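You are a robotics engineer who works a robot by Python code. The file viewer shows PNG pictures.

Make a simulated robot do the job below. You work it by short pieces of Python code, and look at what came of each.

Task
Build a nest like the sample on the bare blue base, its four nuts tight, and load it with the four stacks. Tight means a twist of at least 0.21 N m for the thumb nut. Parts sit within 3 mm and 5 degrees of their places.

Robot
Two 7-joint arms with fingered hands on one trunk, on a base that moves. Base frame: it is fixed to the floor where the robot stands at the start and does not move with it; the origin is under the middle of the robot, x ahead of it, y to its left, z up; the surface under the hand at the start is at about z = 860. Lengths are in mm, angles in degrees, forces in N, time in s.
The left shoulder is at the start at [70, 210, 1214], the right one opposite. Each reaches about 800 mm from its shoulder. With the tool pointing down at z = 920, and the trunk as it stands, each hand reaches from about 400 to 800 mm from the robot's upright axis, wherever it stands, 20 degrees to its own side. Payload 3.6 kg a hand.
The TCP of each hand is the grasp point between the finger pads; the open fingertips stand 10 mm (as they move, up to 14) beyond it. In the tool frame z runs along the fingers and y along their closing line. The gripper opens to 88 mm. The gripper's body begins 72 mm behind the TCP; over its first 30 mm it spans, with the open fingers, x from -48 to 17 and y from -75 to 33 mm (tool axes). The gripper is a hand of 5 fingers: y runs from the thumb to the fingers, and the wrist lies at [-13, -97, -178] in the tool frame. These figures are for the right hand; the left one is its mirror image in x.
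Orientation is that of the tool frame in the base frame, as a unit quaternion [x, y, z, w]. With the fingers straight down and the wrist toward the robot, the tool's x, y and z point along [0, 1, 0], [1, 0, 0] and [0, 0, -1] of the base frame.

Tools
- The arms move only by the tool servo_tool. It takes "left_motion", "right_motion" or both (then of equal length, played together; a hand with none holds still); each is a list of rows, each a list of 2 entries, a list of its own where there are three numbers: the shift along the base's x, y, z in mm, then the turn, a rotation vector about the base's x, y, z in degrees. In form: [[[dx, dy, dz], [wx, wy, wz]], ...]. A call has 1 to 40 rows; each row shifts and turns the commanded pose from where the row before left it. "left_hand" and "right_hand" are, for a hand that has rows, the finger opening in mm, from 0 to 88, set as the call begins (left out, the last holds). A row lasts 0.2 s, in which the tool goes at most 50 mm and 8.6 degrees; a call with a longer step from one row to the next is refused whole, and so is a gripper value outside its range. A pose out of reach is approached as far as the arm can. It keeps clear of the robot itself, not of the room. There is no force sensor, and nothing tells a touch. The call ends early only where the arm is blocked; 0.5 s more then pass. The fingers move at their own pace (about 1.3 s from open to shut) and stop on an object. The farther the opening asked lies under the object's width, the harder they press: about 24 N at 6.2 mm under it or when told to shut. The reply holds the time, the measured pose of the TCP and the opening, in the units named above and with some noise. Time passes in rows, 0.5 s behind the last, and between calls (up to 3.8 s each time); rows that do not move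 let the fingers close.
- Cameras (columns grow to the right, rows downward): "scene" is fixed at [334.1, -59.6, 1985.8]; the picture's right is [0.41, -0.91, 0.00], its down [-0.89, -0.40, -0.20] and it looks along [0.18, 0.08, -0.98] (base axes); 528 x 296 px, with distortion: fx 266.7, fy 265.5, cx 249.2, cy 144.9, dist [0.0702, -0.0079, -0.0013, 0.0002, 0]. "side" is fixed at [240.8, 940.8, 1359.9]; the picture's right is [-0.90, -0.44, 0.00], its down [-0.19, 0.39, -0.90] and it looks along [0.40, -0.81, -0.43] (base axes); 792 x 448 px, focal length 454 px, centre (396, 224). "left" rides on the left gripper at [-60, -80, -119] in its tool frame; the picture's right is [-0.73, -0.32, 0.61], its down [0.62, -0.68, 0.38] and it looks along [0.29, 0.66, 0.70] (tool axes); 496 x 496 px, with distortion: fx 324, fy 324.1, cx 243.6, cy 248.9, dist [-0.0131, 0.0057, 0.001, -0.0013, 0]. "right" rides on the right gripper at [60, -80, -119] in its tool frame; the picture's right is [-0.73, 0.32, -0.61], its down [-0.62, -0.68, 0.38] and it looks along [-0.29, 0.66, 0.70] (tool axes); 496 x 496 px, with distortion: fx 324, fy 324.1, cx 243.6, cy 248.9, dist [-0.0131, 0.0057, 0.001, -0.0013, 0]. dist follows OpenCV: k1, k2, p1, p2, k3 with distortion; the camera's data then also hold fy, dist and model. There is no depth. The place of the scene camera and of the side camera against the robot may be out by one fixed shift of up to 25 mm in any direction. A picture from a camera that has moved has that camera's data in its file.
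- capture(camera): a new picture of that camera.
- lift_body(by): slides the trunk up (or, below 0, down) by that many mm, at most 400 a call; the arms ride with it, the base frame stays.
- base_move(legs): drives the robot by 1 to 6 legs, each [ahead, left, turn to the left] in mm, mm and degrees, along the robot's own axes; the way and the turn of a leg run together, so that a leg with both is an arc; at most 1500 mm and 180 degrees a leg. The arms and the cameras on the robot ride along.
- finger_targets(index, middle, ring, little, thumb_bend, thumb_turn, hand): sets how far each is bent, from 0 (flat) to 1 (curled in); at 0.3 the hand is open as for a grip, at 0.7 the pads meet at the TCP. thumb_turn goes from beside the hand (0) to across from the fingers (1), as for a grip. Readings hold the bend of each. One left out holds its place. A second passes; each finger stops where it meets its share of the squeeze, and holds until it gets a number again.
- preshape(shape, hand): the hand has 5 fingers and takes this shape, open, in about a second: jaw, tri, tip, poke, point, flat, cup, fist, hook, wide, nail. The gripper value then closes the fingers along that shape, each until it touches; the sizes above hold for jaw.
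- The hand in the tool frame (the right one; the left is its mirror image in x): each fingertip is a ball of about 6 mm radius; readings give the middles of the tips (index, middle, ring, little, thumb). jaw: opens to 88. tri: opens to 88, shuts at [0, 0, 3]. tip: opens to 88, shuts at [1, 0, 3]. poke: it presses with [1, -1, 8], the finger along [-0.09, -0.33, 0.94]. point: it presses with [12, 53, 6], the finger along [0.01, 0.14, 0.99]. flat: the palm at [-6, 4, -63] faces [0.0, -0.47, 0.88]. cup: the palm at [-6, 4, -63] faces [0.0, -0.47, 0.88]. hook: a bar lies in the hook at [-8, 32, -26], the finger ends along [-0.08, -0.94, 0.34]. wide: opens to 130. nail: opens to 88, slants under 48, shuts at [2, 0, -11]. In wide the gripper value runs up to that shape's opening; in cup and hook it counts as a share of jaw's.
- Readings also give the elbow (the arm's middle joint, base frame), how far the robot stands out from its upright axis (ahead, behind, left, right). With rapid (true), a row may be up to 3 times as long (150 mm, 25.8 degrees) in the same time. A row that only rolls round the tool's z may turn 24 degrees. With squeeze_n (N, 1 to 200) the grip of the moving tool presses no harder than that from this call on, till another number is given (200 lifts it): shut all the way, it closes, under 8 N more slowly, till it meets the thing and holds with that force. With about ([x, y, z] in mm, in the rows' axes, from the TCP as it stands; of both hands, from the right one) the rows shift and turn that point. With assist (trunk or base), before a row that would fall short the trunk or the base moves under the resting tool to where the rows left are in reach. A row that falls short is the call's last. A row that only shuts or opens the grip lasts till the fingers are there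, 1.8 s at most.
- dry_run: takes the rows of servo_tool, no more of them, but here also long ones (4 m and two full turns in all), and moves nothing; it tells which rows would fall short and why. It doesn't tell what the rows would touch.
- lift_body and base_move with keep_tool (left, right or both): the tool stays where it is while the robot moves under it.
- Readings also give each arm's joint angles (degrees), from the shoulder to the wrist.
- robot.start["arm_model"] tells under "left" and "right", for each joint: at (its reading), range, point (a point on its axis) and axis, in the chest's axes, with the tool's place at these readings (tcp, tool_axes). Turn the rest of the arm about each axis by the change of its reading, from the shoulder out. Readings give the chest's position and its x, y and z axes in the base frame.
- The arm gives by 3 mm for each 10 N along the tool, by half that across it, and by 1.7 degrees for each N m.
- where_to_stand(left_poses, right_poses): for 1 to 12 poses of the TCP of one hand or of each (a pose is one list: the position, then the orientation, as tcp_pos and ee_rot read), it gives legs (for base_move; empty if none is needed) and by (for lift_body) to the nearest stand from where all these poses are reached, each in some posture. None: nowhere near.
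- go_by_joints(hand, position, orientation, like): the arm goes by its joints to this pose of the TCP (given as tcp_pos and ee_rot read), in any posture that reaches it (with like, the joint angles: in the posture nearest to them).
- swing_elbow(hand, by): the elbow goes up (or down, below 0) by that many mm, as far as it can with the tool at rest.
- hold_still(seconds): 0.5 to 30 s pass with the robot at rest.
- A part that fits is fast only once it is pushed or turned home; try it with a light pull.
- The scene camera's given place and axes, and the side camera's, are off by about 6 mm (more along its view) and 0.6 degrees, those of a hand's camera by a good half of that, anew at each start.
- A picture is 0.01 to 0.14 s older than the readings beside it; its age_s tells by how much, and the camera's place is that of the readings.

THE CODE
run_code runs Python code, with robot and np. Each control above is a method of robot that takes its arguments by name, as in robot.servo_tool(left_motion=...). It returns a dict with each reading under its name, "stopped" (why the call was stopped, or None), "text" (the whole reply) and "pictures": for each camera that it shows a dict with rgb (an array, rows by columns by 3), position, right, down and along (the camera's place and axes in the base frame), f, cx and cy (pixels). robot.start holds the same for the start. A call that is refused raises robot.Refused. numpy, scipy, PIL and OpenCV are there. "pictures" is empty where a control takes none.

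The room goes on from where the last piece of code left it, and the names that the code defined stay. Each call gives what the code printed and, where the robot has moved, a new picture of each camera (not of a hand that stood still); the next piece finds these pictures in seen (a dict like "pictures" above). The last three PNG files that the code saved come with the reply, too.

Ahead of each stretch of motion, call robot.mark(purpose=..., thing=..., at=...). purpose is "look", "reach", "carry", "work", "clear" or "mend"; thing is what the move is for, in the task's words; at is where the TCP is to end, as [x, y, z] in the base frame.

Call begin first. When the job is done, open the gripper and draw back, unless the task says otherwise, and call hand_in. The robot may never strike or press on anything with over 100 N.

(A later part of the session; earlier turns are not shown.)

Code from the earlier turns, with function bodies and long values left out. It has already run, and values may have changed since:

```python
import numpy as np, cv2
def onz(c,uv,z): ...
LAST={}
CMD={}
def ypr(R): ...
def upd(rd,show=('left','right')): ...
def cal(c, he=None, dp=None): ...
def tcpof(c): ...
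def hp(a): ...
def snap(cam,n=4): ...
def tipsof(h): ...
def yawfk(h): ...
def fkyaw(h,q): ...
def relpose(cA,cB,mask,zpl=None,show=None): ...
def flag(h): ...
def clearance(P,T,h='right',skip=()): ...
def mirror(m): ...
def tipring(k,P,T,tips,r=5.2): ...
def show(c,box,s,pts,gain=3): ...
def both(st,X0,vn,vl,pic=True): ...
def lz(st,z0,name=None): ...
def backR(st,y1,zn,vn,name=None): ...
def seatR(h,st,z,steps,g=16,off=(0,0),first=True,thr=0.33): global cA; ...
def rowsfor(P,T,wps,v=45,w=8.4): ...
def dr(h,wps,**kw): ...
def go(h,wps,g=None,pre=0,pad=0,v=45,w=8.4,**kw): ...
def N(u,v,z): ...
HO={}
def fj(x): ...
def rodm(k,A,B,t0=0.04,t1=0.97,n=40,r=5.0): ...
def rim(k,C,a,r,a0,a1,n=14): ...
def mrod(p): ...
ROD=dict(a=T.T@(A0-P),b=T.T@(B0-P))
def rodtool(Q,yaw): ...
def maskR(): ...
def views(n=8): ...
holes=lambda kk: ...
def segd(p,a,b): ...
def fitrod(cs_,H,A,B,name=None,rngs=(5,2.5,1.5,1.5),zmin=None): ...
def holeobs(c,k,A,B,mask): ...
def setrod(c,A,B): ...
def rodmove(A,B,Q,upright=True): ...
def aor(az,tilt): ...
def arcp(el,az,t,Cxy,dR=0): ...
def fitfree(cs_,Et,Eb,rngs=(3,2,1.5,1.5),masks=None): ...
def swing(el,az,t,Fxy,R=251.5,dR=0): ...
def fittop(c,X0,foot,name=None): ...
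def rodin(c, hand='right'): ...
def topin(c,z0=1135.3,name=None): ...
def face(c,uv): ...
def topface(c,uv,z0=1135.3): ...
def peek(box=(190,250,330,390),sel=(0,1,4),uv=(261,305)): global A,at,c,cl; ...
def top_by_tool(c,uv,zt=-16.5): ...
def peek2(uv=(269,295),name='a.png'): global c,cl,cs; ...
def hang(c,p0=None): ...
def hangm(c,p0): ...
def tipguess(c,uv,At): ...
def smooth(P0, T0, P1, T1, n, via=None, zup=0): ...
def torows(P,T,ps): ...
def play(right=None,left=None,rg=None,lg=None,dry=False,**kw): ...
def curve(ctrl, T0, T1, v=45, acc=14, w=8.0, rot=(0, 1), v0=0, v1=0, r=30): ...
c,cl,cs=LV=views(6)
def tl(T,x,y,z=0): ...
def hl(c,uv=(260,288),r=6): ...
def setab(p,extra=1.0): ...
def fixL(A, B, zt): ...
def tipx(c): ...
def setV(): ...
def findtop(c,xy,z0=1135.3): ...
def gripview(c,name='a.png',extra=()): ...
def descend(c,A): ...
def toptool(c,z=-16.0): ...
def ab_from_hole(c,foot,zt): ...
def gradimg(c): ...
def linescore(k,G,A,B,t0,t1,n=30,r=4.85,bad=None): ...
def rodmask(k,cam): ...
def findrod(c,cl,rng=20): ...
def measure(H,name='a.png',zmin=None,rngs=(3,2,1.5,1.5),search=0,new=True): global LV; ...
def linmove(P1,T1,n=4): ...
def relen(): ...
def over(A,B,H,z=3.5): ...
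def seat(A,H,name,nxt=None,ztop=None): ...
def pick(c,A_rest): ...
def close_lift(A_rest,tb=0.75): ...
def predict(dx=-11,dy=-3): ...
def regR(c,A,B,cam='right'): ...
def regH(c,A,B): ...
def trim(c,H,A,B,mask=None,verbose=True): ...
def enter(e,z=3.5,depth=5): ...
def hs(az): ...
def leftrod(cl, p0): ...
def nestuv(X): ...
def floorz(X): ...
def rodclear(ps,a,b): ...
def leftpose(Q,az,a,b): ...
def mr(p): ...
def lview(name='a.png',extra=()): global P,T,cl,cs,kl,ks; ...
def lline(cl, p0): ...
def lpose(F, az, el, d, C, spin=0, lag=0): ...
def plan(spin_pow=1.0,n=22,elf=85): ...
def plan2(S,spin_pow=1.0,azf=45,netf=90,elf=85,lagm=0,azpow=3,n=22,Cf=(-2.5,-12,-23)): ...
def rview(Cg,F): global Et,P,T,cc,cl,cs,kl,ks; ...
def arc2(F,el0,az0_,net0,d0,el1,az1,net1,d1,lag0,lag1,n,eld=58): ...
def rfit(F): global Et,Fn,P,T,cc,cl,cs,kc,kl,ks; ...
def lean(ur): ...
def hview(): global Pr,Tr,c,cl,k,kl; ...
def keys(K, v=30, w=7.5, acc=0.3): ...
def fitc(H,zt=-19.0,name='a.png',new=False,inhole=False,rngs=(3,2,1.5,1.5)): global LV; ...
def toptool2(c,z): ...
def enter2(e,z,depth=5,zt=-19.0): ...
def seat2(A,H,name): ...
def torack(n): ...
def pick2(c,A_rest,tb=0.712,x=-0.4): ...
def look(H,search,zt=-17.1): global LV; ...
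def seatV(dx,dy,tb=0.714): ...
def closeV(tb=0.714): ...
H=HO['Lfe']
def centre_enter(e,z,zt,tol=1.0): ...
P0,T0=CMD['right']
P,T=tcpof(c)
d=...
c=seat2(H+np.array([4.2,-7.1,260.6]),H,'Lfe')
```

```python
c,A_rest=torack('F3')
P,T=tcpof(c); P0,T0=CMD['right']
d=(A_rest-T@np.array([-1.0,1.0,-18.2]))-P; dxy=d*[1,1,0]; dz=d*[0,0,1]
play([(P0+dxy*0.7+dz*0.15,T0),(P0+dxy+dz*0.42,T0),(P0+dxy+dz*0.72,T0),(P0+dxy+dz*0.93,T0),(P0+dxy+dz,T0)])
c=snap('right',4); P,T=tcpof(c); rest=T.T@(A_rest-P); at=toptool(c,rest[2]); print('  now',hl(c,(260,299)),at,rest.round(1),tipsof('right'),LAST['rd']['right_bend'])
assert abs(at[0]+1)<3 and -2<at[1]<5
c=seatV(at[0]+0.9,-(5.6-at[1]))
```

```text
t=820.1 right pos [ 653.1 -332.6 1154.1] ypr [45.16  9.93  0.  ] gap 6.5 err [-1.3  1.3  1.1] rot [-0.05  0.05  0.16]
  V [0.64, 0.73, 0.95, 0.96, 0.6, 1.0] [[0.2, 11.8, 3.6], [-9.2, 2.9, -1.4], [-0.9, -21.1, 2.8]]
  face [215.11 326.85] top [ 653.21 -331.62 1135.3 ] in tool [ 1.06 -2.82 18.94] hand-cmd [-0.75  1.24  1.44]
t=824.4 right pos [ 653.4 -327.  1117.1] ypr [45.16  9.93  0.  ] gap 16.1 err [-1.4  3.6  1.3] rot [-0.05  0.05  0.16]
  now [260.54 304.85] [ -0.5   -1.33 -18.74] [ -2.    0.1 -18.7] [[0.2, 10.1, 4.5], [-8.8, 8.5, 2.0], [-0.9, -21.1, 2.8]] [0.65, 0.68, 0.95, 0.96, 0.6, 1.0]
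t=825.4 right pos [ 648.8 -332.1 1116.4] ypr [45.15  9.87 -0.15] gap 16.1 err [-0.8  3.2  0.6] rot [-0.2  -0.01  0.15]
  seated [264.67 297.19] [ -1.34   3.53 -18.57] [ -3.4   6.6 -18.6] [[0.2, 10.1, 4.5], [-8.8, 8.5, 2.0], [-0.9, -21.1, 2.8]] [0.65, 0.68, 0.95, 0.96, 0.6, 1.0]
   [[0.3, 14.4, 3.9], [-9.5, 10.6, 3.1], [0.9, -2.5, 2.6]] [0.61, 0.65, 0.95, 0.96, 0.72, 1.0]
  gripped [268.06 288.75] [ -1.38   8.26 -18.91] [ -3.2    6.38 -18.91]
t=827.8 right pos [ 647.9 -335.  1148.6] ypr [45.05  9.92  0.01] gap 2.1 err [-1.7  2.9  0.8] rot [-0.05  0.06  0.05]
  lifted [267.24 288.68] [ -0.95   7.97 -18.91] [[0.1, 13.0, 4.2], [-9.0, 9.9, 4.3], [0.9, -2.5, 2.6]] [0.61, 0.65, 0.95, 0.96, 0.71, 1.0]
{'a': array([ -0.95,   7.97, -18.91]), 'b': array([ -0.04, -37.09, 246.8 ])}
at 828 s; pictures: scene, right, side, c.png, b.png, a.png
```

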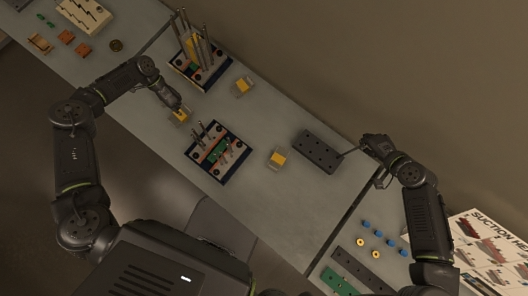

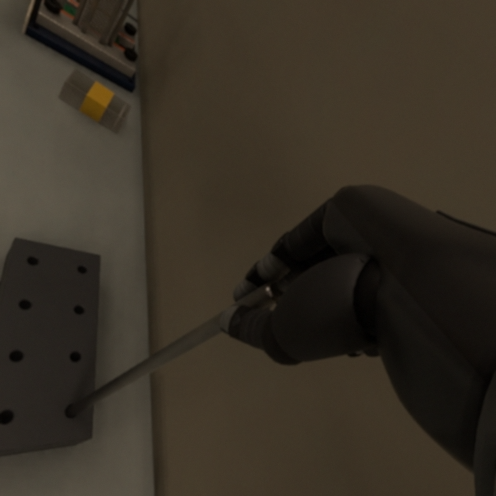

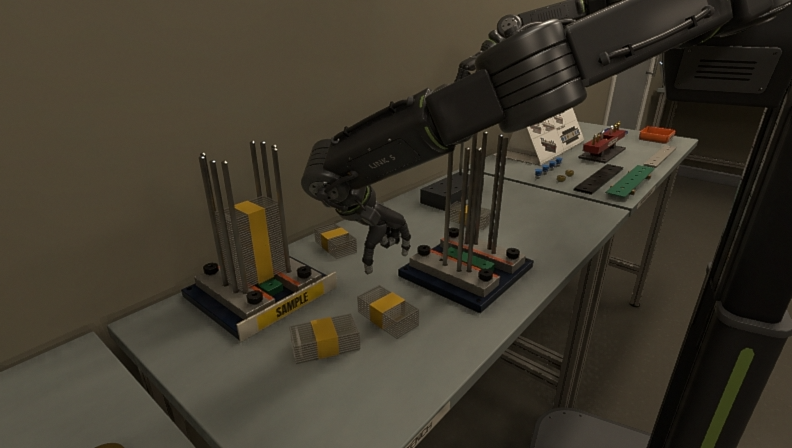

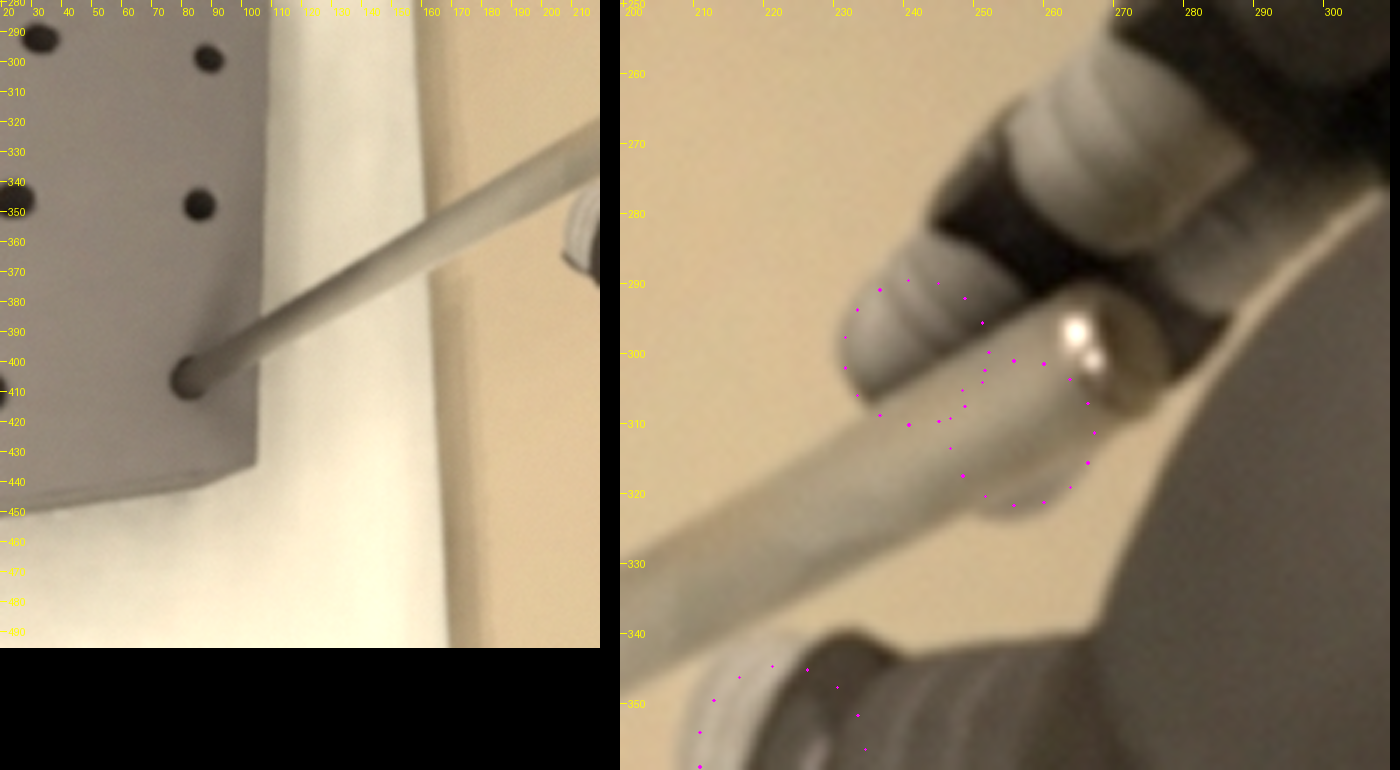

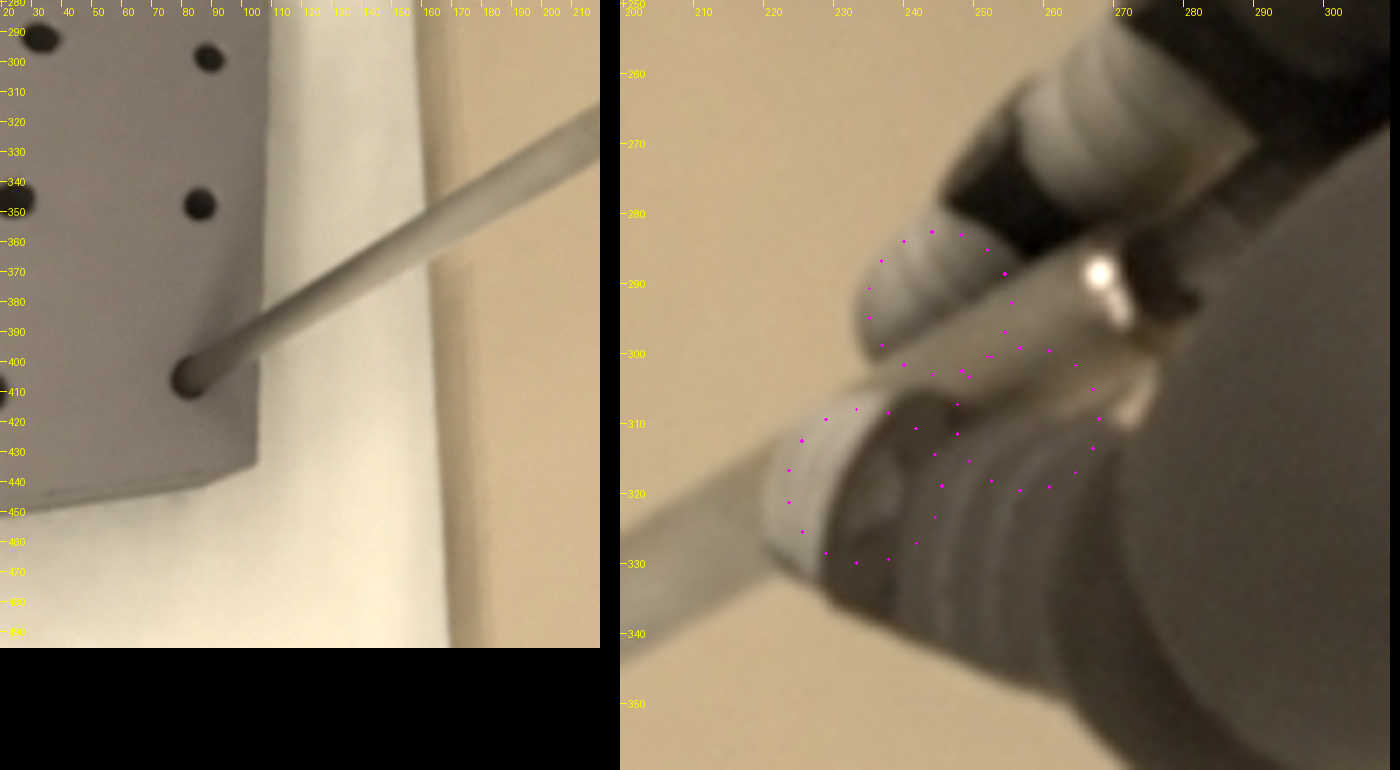

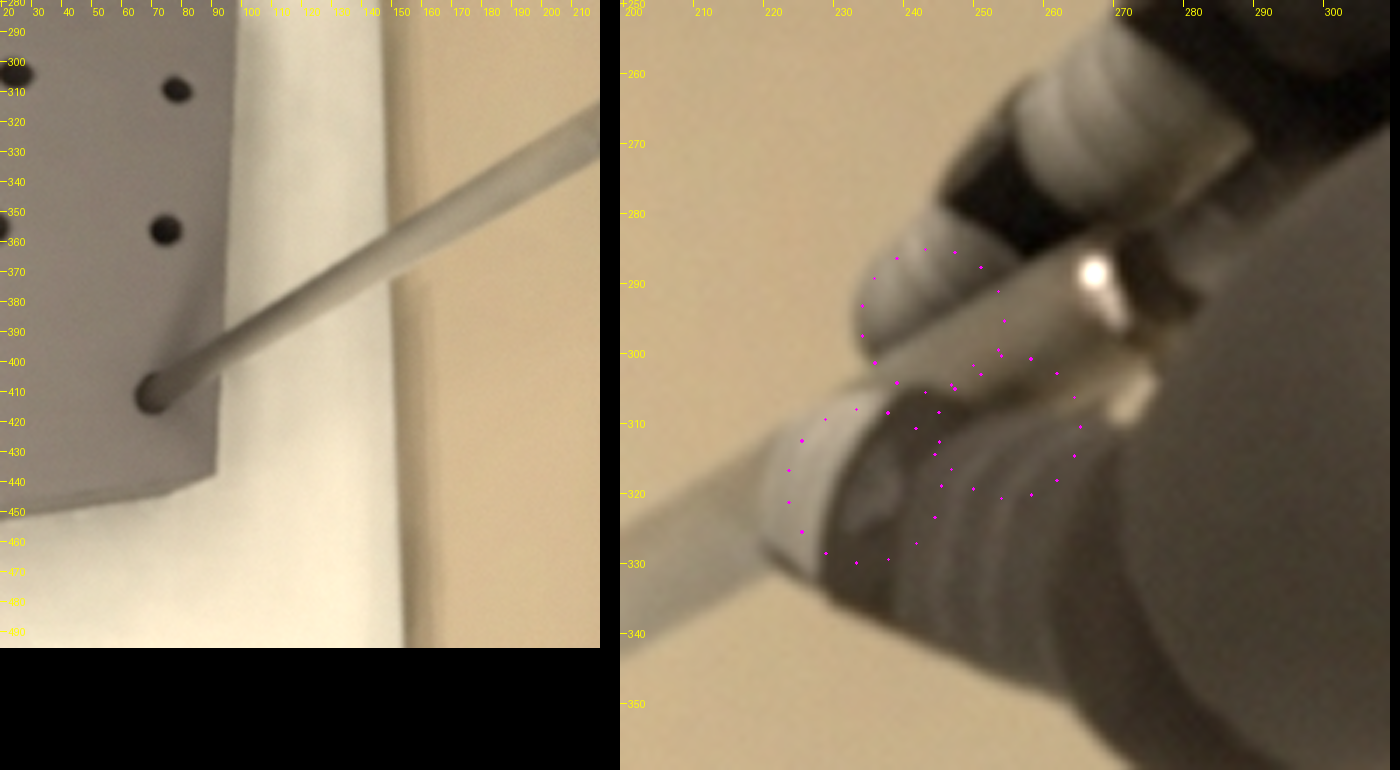

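```python
H=HO['Lfc']; predict(-1.5,-6.5)
P1,T1=rodtool(H+[3,-6,10],42); P0,T0=CMD['right']; print(P1,ypr(T1))
rp=curve([P0,P0+[0,0,30],np.array([560,60,P0[2]+32]),P1],T0,T1,v=32,acc=5.0,rot=(0.1,0.85),r=[12,60])+[(P1,T1)]*3
cl_=rodclear(rp,ROD['a'],ROD['b']); print(cl_); assert min(x[1] for x in cl_)>3 and min(x[0] for x in cl_)>14
robot.mark(purpose='carry',thing='rod',at=P1.round(0).tolist())
play(rp); A,B=look(H,14,zt=-18.7)
```

```text
[ 519.85  160.66 1157.02] [42.01 11.04  0.12]
[(430, 37), (430, 45), (428, 58), (412, 63), (388, 63), (360, 63), (329, 64), (298, 64), (266, 64), (235, 64), (204, 27), (174, 27), (144, 64), (116, 65), (89, 65), (66, 63), (50, 22), (46, 18), (53, 13), (40, 10), (27, 7), (19, 5), (16, 4), (16, 4), (16, 4), (16, 4)]
t=833.7 right pos [ 518.9  164.8 1159.2] ypr [41.86 10.84 -0.06] gap 1.9 err [-0.9  4.1  2.2] rot [-0.27  0.02 -0.15]
  regE dp [ 0.31 -0.95 -4.18 -0.04  0.05 -0.08] n 69 med 0.28 |  regE dp [-1.19 -0.84 -2.38 -0.07 -0.05  0.14] n 200 med 0.32 |
   search [ -1.75   8.22 -18.7 ] [  2.5 -44.6 245.5] 0.547
   regR [-0.75 -2.09  0.   -0.01  0.05  0.01] holes 0  rod pts 101 0.51
  fitc tip-hole [-0.57 -3.69 11.  ] top-hole [  3.01  -3.84 280.47] [114, 103, 49] 0.78
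   in tool [ -2.1   9.8 -18.4] [  0.7 -43.5 245.8] [[0.2, 13.8, 4.1], [-9.0, 9.9, 4.3], [0.9, -2.5, 2.6]]
[268.31 289.46]
at 834 s; pictures: scene, right, side, a.png
```

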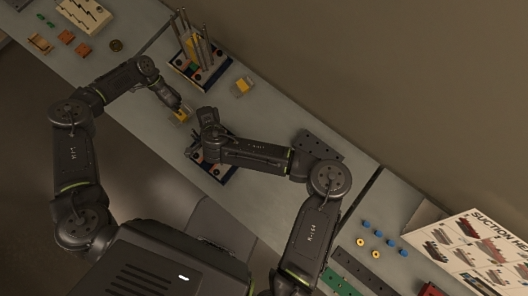

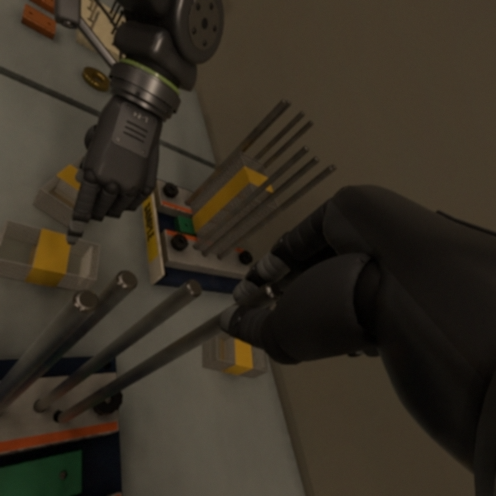

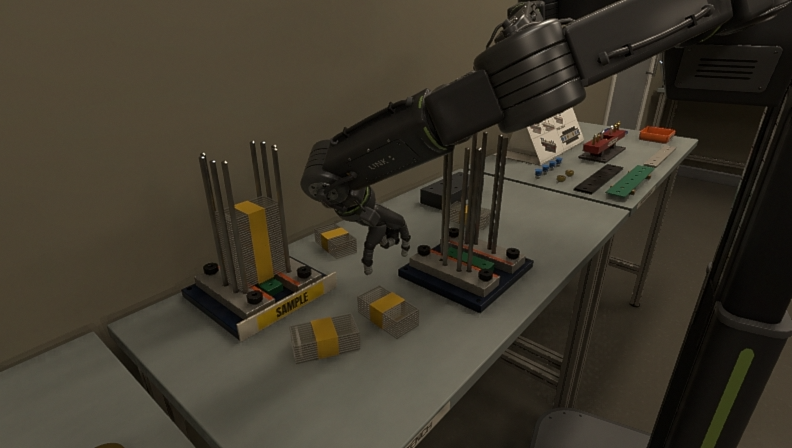

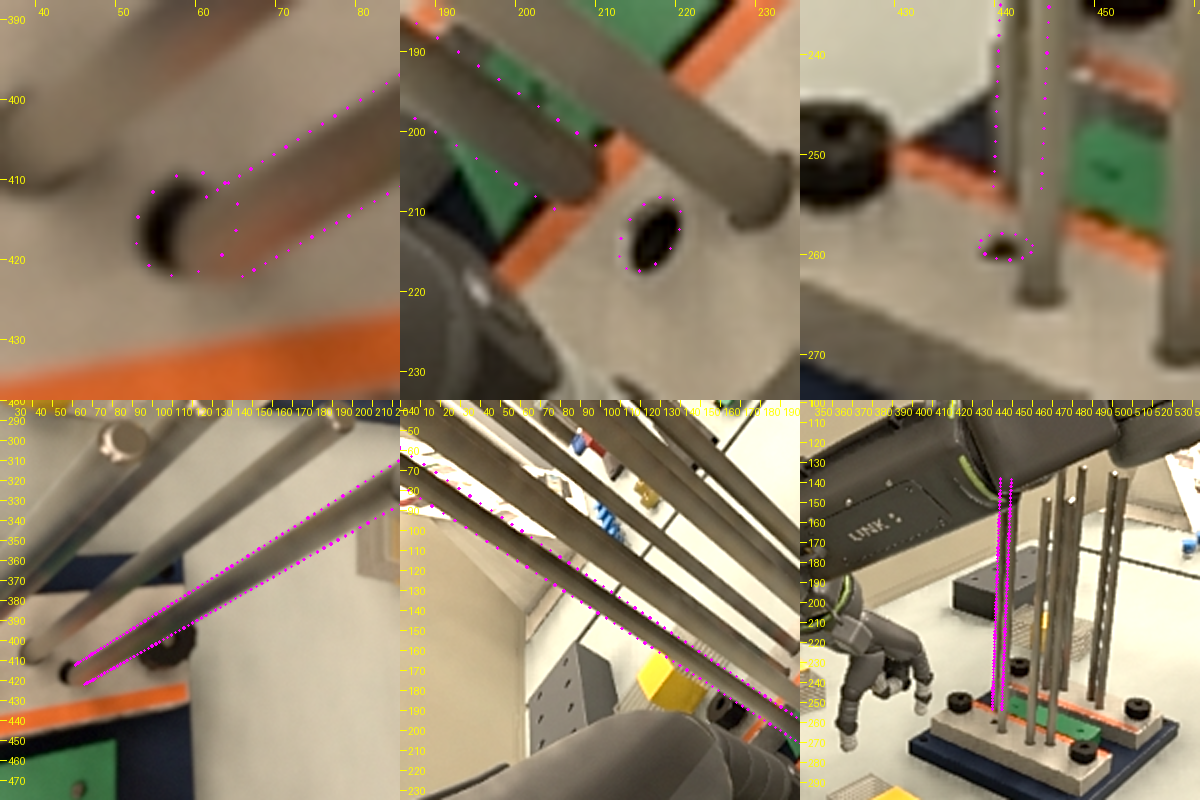

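```python
P0,T0=CMD['right']; d=H+[0,0,2.6]-B
play([(P0+d*f,T0) for f in (0.25,0.5,0.75,1.0,1.0,1.0,1.0)]); A,B=look(H,4,zt=-18.6)
RODk=dict(ROD); A2,B2=measure(H,name='b.png',new=False,rngs=(2.5,2,1.5,1.5)); ROD.update(RODk)
```

```text
t=835.1 right pos [ 518.8  167.2 1150.7] ypr [41.86 10.84 -0.06] gap 1.9 err [-1.6  2.9  2.1] rot [-0.27  0.02 -0.15]
  regE dp [-0.2  -0.16 -6.23  0.    0.08 -0.04] n 70 med 0.2 |  regE dp [-1.01 -0.84 -2.3  -0.05 -0.01  0.12] n 203 med 0.31 |
   search [ -1.28   8.62 -18.6 ] [ -0.8 -46.5 245.2] 0.528
   regR [-2.3  -1.12 -0.   -0.03  0.06 -0.  ] holes 0  rod pts 103 0.54
  fitc tip-hole [ 0.59 -4.48  2.73] top-hole [  4.13  -1.17 272.19] [114, 107, 51] 0.72
   in tool [ -1.9  10.  -18.3] [ -1.9 -45.3 245.4] [[0.2, 13.8, 4.1], [-9.0, 9.9, 4.3], [0.9, -2.5, 2.6]]
[267.64 288.21]
   regR [-2.33 -1.15  0.    0.    0.07  0.  ] holes 0  rod pts 104 0.56
   no holes left
   no holes side
  ROD tip-hole [ 0.43 -4.46  2.48] top-hole [  4.49  -1.1  272.05] tilt [0.86 0.71] L 269.6 [('right', 125, 0.39), ('left', 119, 0.4), ('side', 60, 0.29)]
   in tool [ -2.1  10.3 -18.1] [ -1.9 -45.4 245.7] [[0.2, 13.8, 4.1], [-9.0, 9.9, 4.3], [0.9, -2.5, 2.6]]
at 835 s; pictures: scene, right, side, a.png, b.png
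```

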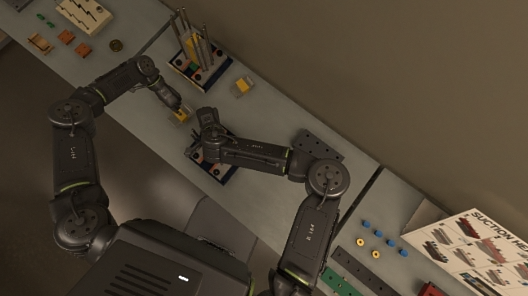

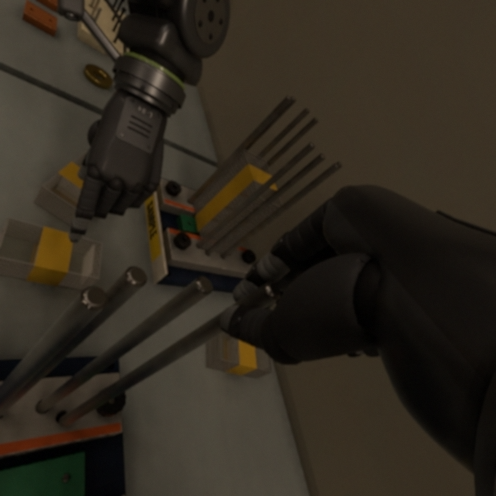

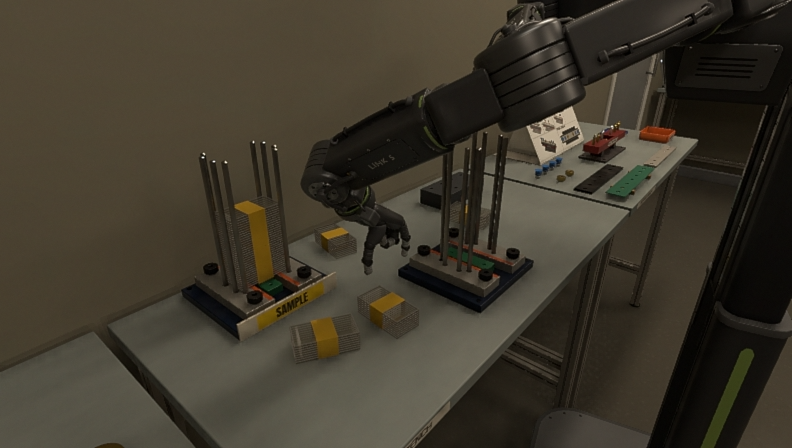

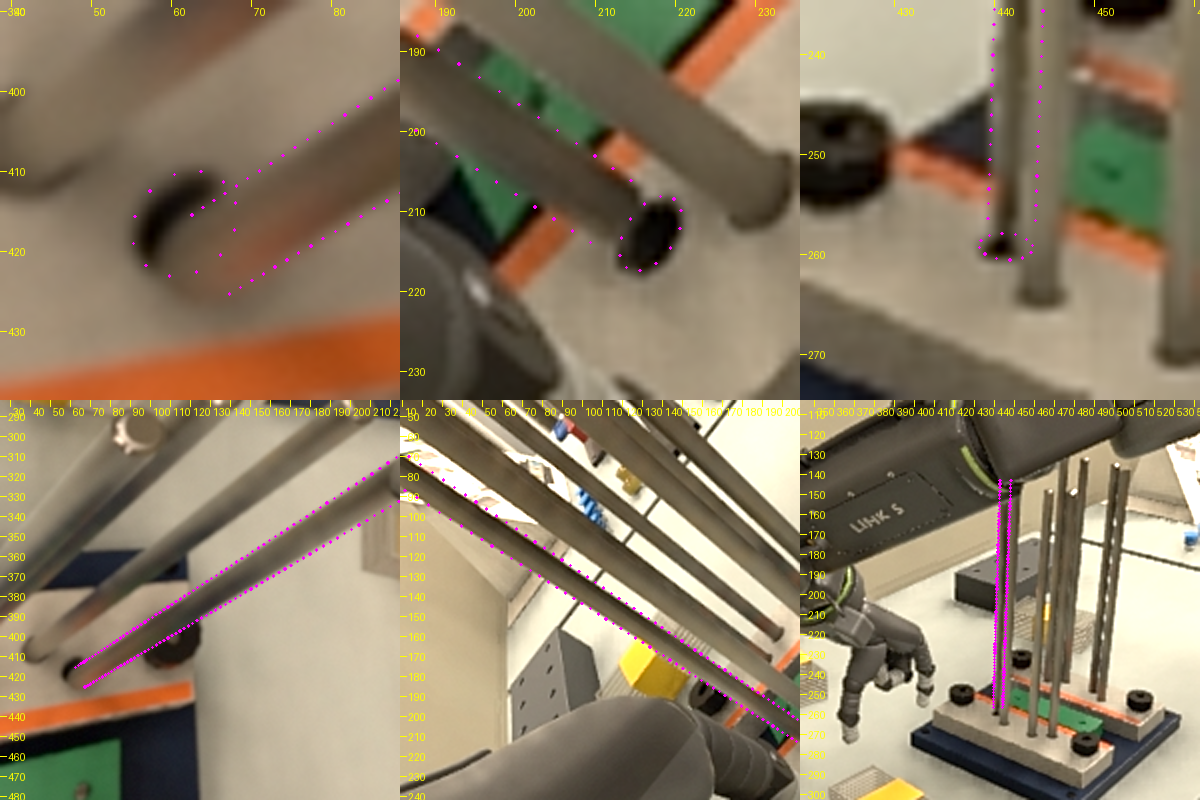

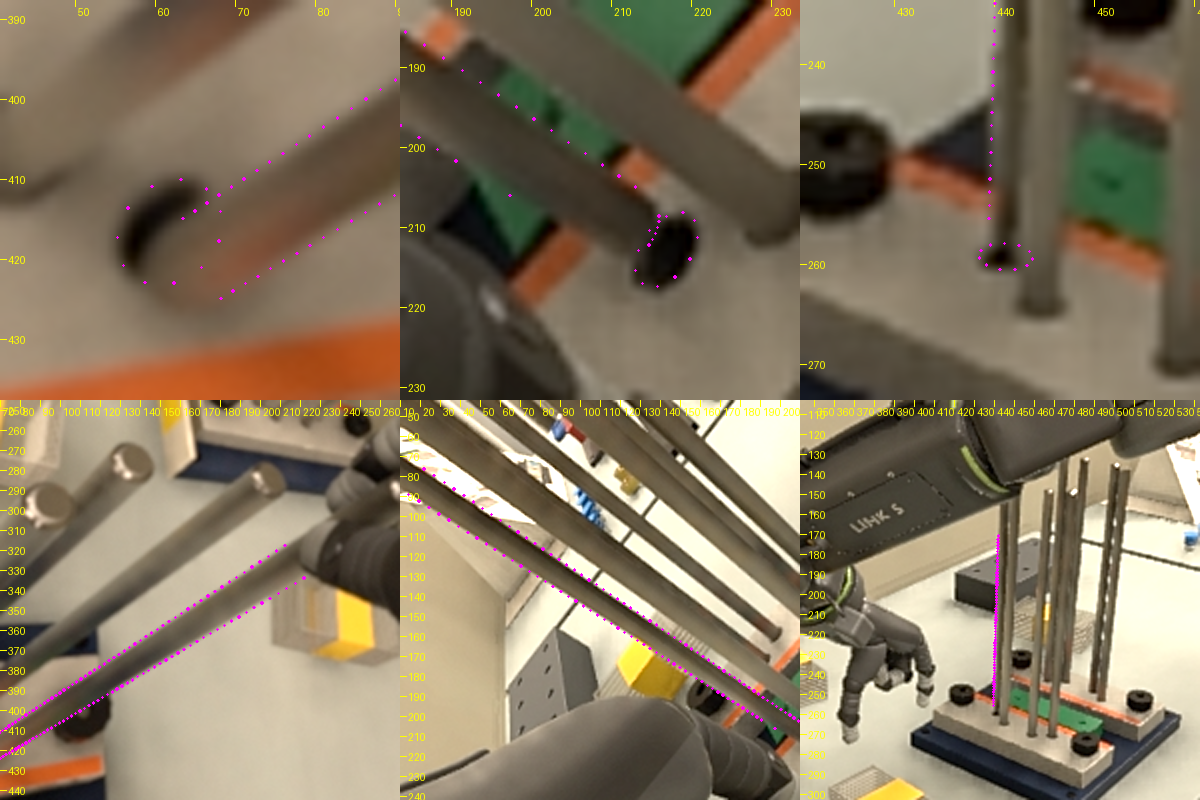

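```python
e0=(B-H)[:2]
rd=robot.hold_still(seconds=0.55); upd(rd,[]); A,B=look(H,5,zt=-18.6); e1=(B-H)[:2]; e=e0*0.35+e1*0.65; print(e)
A,B,ok=centre_enter(e,(B-H)[2],-18.6,tol=0.9)
```

```text
regE dp [-0.01 -0.78 -0.93 -0.1  -0.02  0.03] n 71 med 0.2 |  regE dp [-1.04 -1.15 -2.57 -0.06 -0.03  0.11] n 204 med 0.31 |
   search [ -1.28   8.54 -18.6 ] [ -1.9 -45.3 245.5] 0.542
   regR [-0.71 -1.94  0.   -0.01  0.05  0.01] holes 0  rod pts 105 0.43
  fitc tip-hole [ 0.92 -3.85  3.26] top-hole [  3.68  -0.85 272.73] [114, 105, 51] 0.74
   in tool [ -2.1  10.3 -18.3] [ -2.4 -44.3 245.6] [[0.2, 13.8, 4.1], [-9.0, 9.9, 4.3], [0.9, -2.5, 2.6]]
[267.6  288.34]
[ 0.8  -4.07]
t=837.0 right pos [ 520.4  171.5 1148.8] ypr [41.86 10.84 -0.06] gap 1.9 err [0.8 3.1 1.4] rot [-0.27  0.02 -0.15]
  regE dp [-0.66  0.16 -4.18  0.05  0.13 -0.05] n 73 med 0.29 |  regE dp [-1.23 -1.18 -2.53 -0.06 -0.06  0.13] n 198 med 0.31 |
   search [ -1.26   8.34 -18.6 ] [ -0.9 -42.3 246.1] 0.523
   regR [-1.63 -0.6   0.    0.    0.05  0.  ] holes 0  rod pts 104 0.57
  fitc tip-hole [2.81 1.72 2.23] top-hole [  3.79   3.33 271.73] [114, 101, 51] 0.6
   in tool [ -1.8   9.8 -18.3] [ -2.  -42.8 246. ] [[0.2, 13.8, 4.1], [-9.0, 9.9, 4.3], [0.9, -2.5, 2.6]]
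[267.47 288.65]
not centred
at 837 s; pictures: scene, right, side, a.png
```

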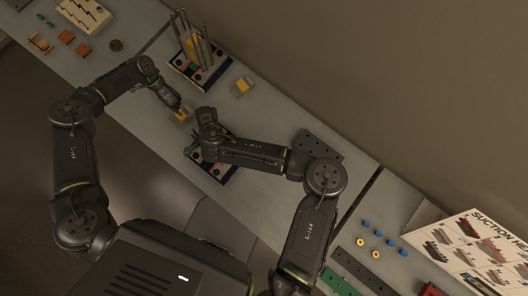

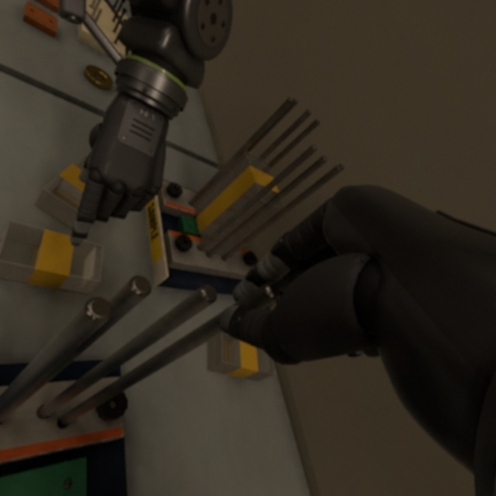

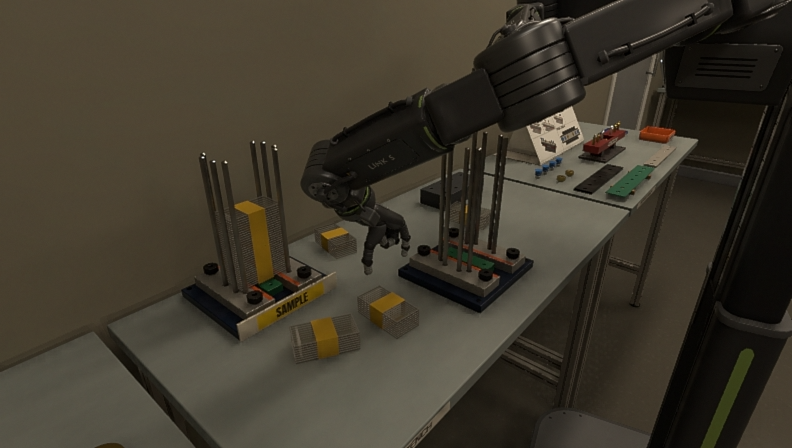

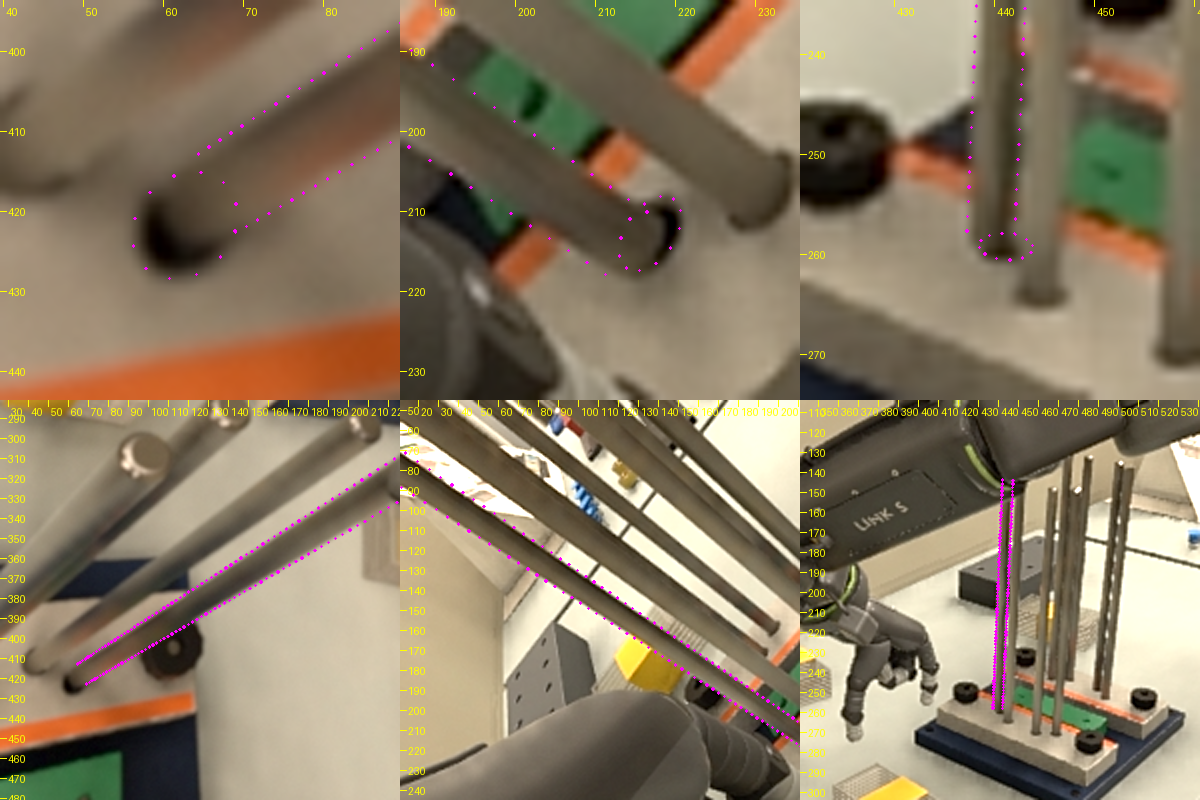

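```python
es=[]
for s_ in (1.0,0.5):
    rd=robot.hold_still(seconds=s_); upd(rd,[]); A,B=look(H,4,zt=-18.6); es.append(B-H)
print(es)
```

```text
regE dp [-1.54  0.37 -0.88 -0.    0.08  0.01] n 73 med 0.29 |  regE dp [-1.02 -0.63 -2.17 -0.05 -0.02  0.12] n 195 med 0.31 |
   search [ -1.34   8.38 -18.6 ] [  0.  -42.3 246.1] 0.538
   regR [-1.74 -0.46  0.    0.04  0.07  0.  ] holes 0  rod pts 103 0.58
  fitc tip-hole [1.18 3.55 2.15] top-hole [  3.62   3.57 271.64] [114, 104, 51] 0.73
   in tool [ -2.1  10.1 -18.3] [ -0.4 -42.6 246. ] [[0.2, 13.8, 4.1], [-9.0, 9.9, 4.3], [0.9, -2.5, 2.6]]
[267.64 288.69]
  regE dp [-1.41  0.27 -1.12 -0.    0.08  0.01] n 72 med 0.19 |  regE dp [-1.01 -1.02 -2.47 -0.05 -0.    0.13] n 198 med 0.3 |
   search [ -1.64   8.2  -18.6 ] [  1.1 -42.1 246.1] 0.541
   regR [-1.69 -0.41  0.    0.03  0.07  0.  ] holes 0  rod pts 95 0.58
  fitc tip-hole [0.85 3.85 2.13] top-hole [  3.69   3.49 271.61] [113, 104, 51] 0.65
   in tool [ -2.2   9.9 -18.3] [  0.2 -42.8 246. ] [[0.2, 13.8, 4.1], [-9.0, 9.9, 4.3], [0.9, -2.5, 2.6]]
[267.99 289.38]
[array([1.18, 3.55, 2.15]), array([0.85, 3.85, 2.13])]
at 839 s; pictures: scene, side, a.png
```

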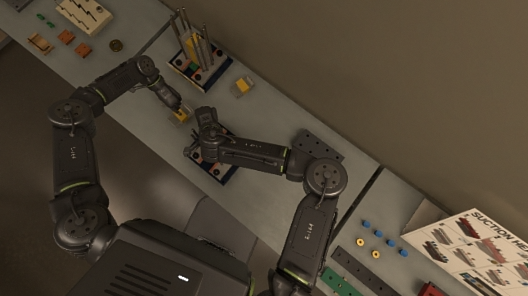

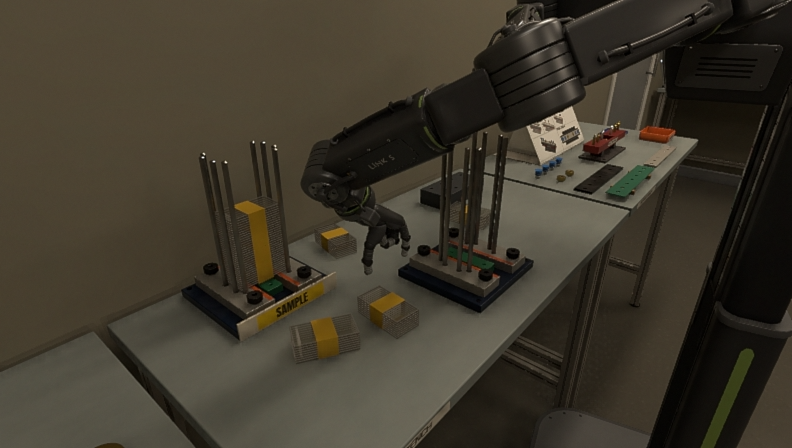

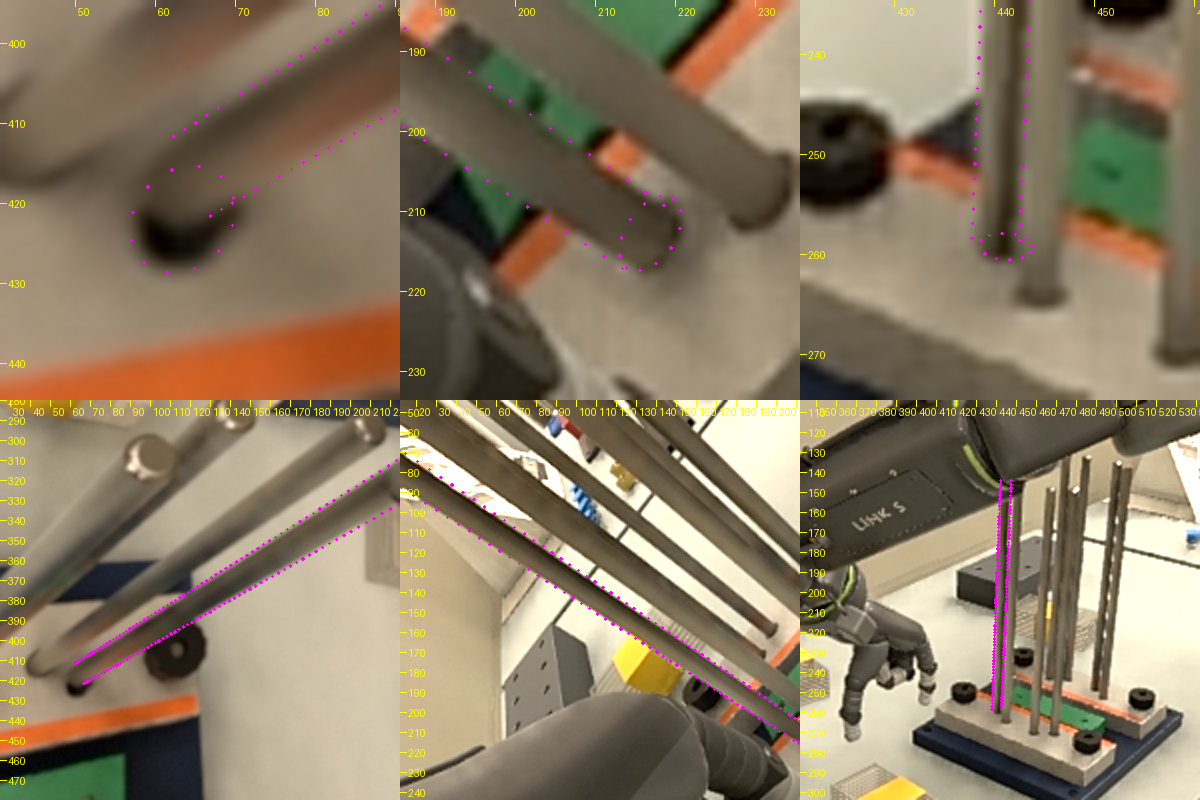

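```python
P0,T0=CMD['right']; d=np.array([-0.7,-2.6,-0.3])
play([(P0+d*f,T0) for f in (0.1,0.3,0.55,0.78,0.93,1.0,1.0,1.0,1.0)]); A,B=look(H,4,zt=-18.6)
```

```text
t=840.4 right pos [ 518.3  169.1 1147.8] ypr [41.86 10.84 -0.06] gap 1.9 err [-0.6  3.3  0.7] rot [-0.27  0.02 -0.15]
  regE dp [-1.21 -0.59 -1.78 -0.04  0.1   0.04] n 73 med 0.21 |  regE dp [-0.96 -0.83 -2.36 -0.07 -0.05  0.1 ] n 198 med 0.32 |
   search [ -1.79   8.21 -18.6 ] [  2.7 -42.8 246. ] 0.545
   regR [-1.65 -1.4   0.   -0.    0.06 -0.  ] holes 0  rod pts 103 0.58
  fitc tip-hole [-0.92  1.38  1.38] top-hole [  2.7    0.51 270.86] [115, 100, 51] 0.64
   in tool [ -2.1   9.6 -18.3] [  1.1 -43.3 245.9] [[0.2, 13.8, 4.1], [-9.0, 9.9, 4.3], [0.9, -2.5, 2.6]]
[268.22 289.58]
at 840 s; pictures: scene, side, a.png
```

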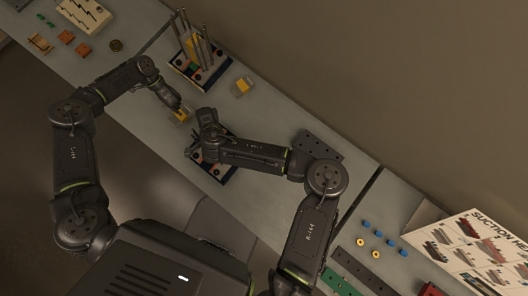

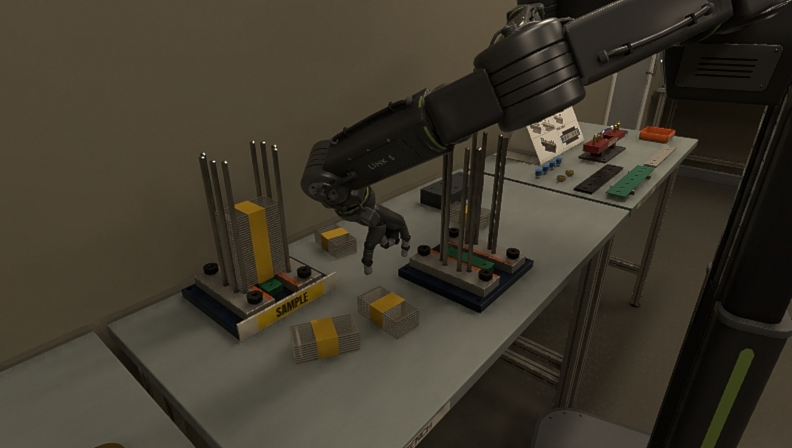

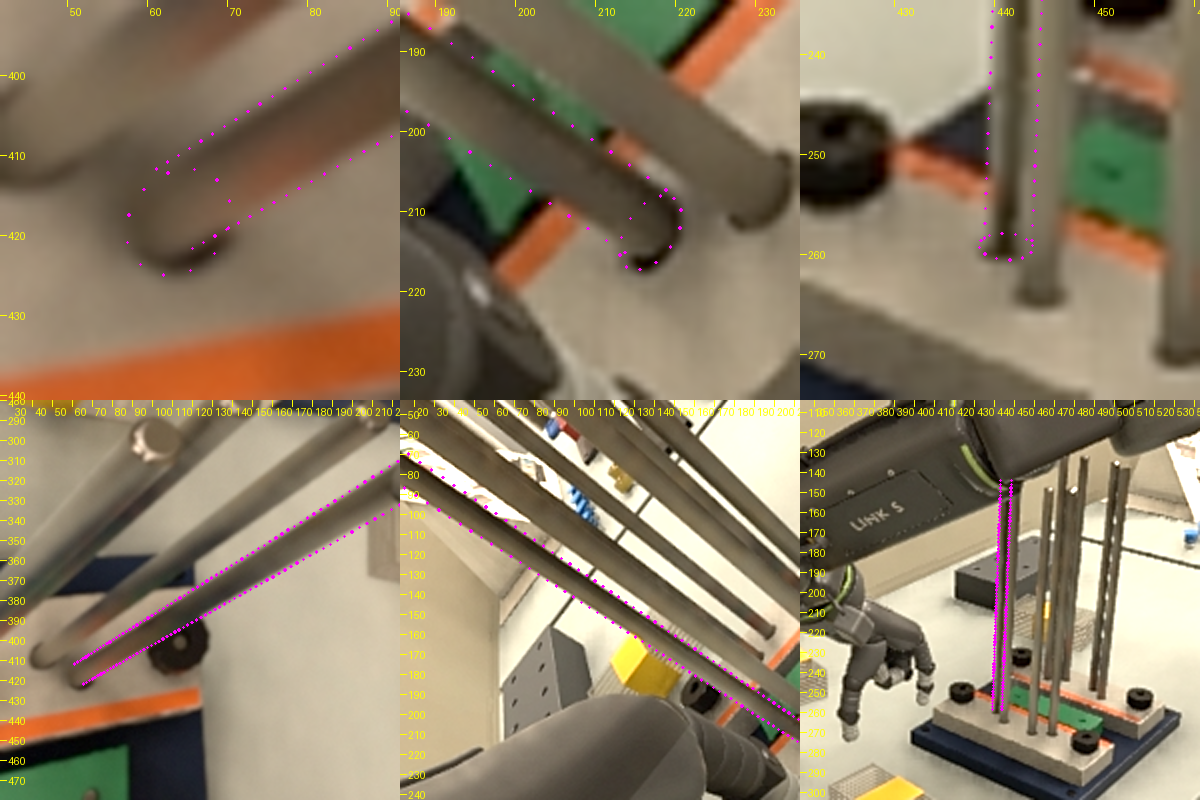

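```python
P0,T0=CMD['right']; d=np.array([1.0,-1.45,0])
play([(P0+d*0.3,T0),(P0+d*0.7+[0,0,-0.2],T0),(P0+d+[0,0,-0.5],T0),(P0+d+[0,0,-1.3],T0),(P0+d+[0,0,-2.5],T0),(P0+d+[0,0,-3.8],T0)]); A,B=fitc(H,-18.4,new=True); print(hl(LV[0],(266,287)),tipsof('right')); gripview(LV[0],'b.png')
```

```text
t=842.2 right pos [ 520.   167.1 1145.4] ypr [41.86 10.84 -0.06] gap 4.6 err [0.1 2.7 2.1] rot [-0.27  0.02 -0.15]
  regE dp [-0.83 -0.15 -0.48 -0.05  0.03  0.01] n 72 med 0.19 |  regE dp [-1.05 -1.19 -2.59 -0.06 -0.03  0.08] n 197 med 0.31 |
   regR [-1.51 -1.25  0.    0.02  0.06  0.  ] holes 0  rod pts 104 0.55
  fitc tip-hole [ 0.41 -1.44 -2.14] top-hole [ -1.88   0.68 267.34] [105, 109, 52] 0.6
   in tool [  2.4   6.9 -19.6] [ -0.5 -43.2 245.2] [[-0.5, 10.6, 3.7], [-10.1, 8.3, 4.2], [-2.9, -8.7, 2.5]]
[264.12 277.73] [[-0.5, 10.6, 3.7], [-10.1, 8.3, 4.2], [-2.9, -8.7, 2.5]]
at 842 s; pictures: scene, right, side, a.png, b.png
```

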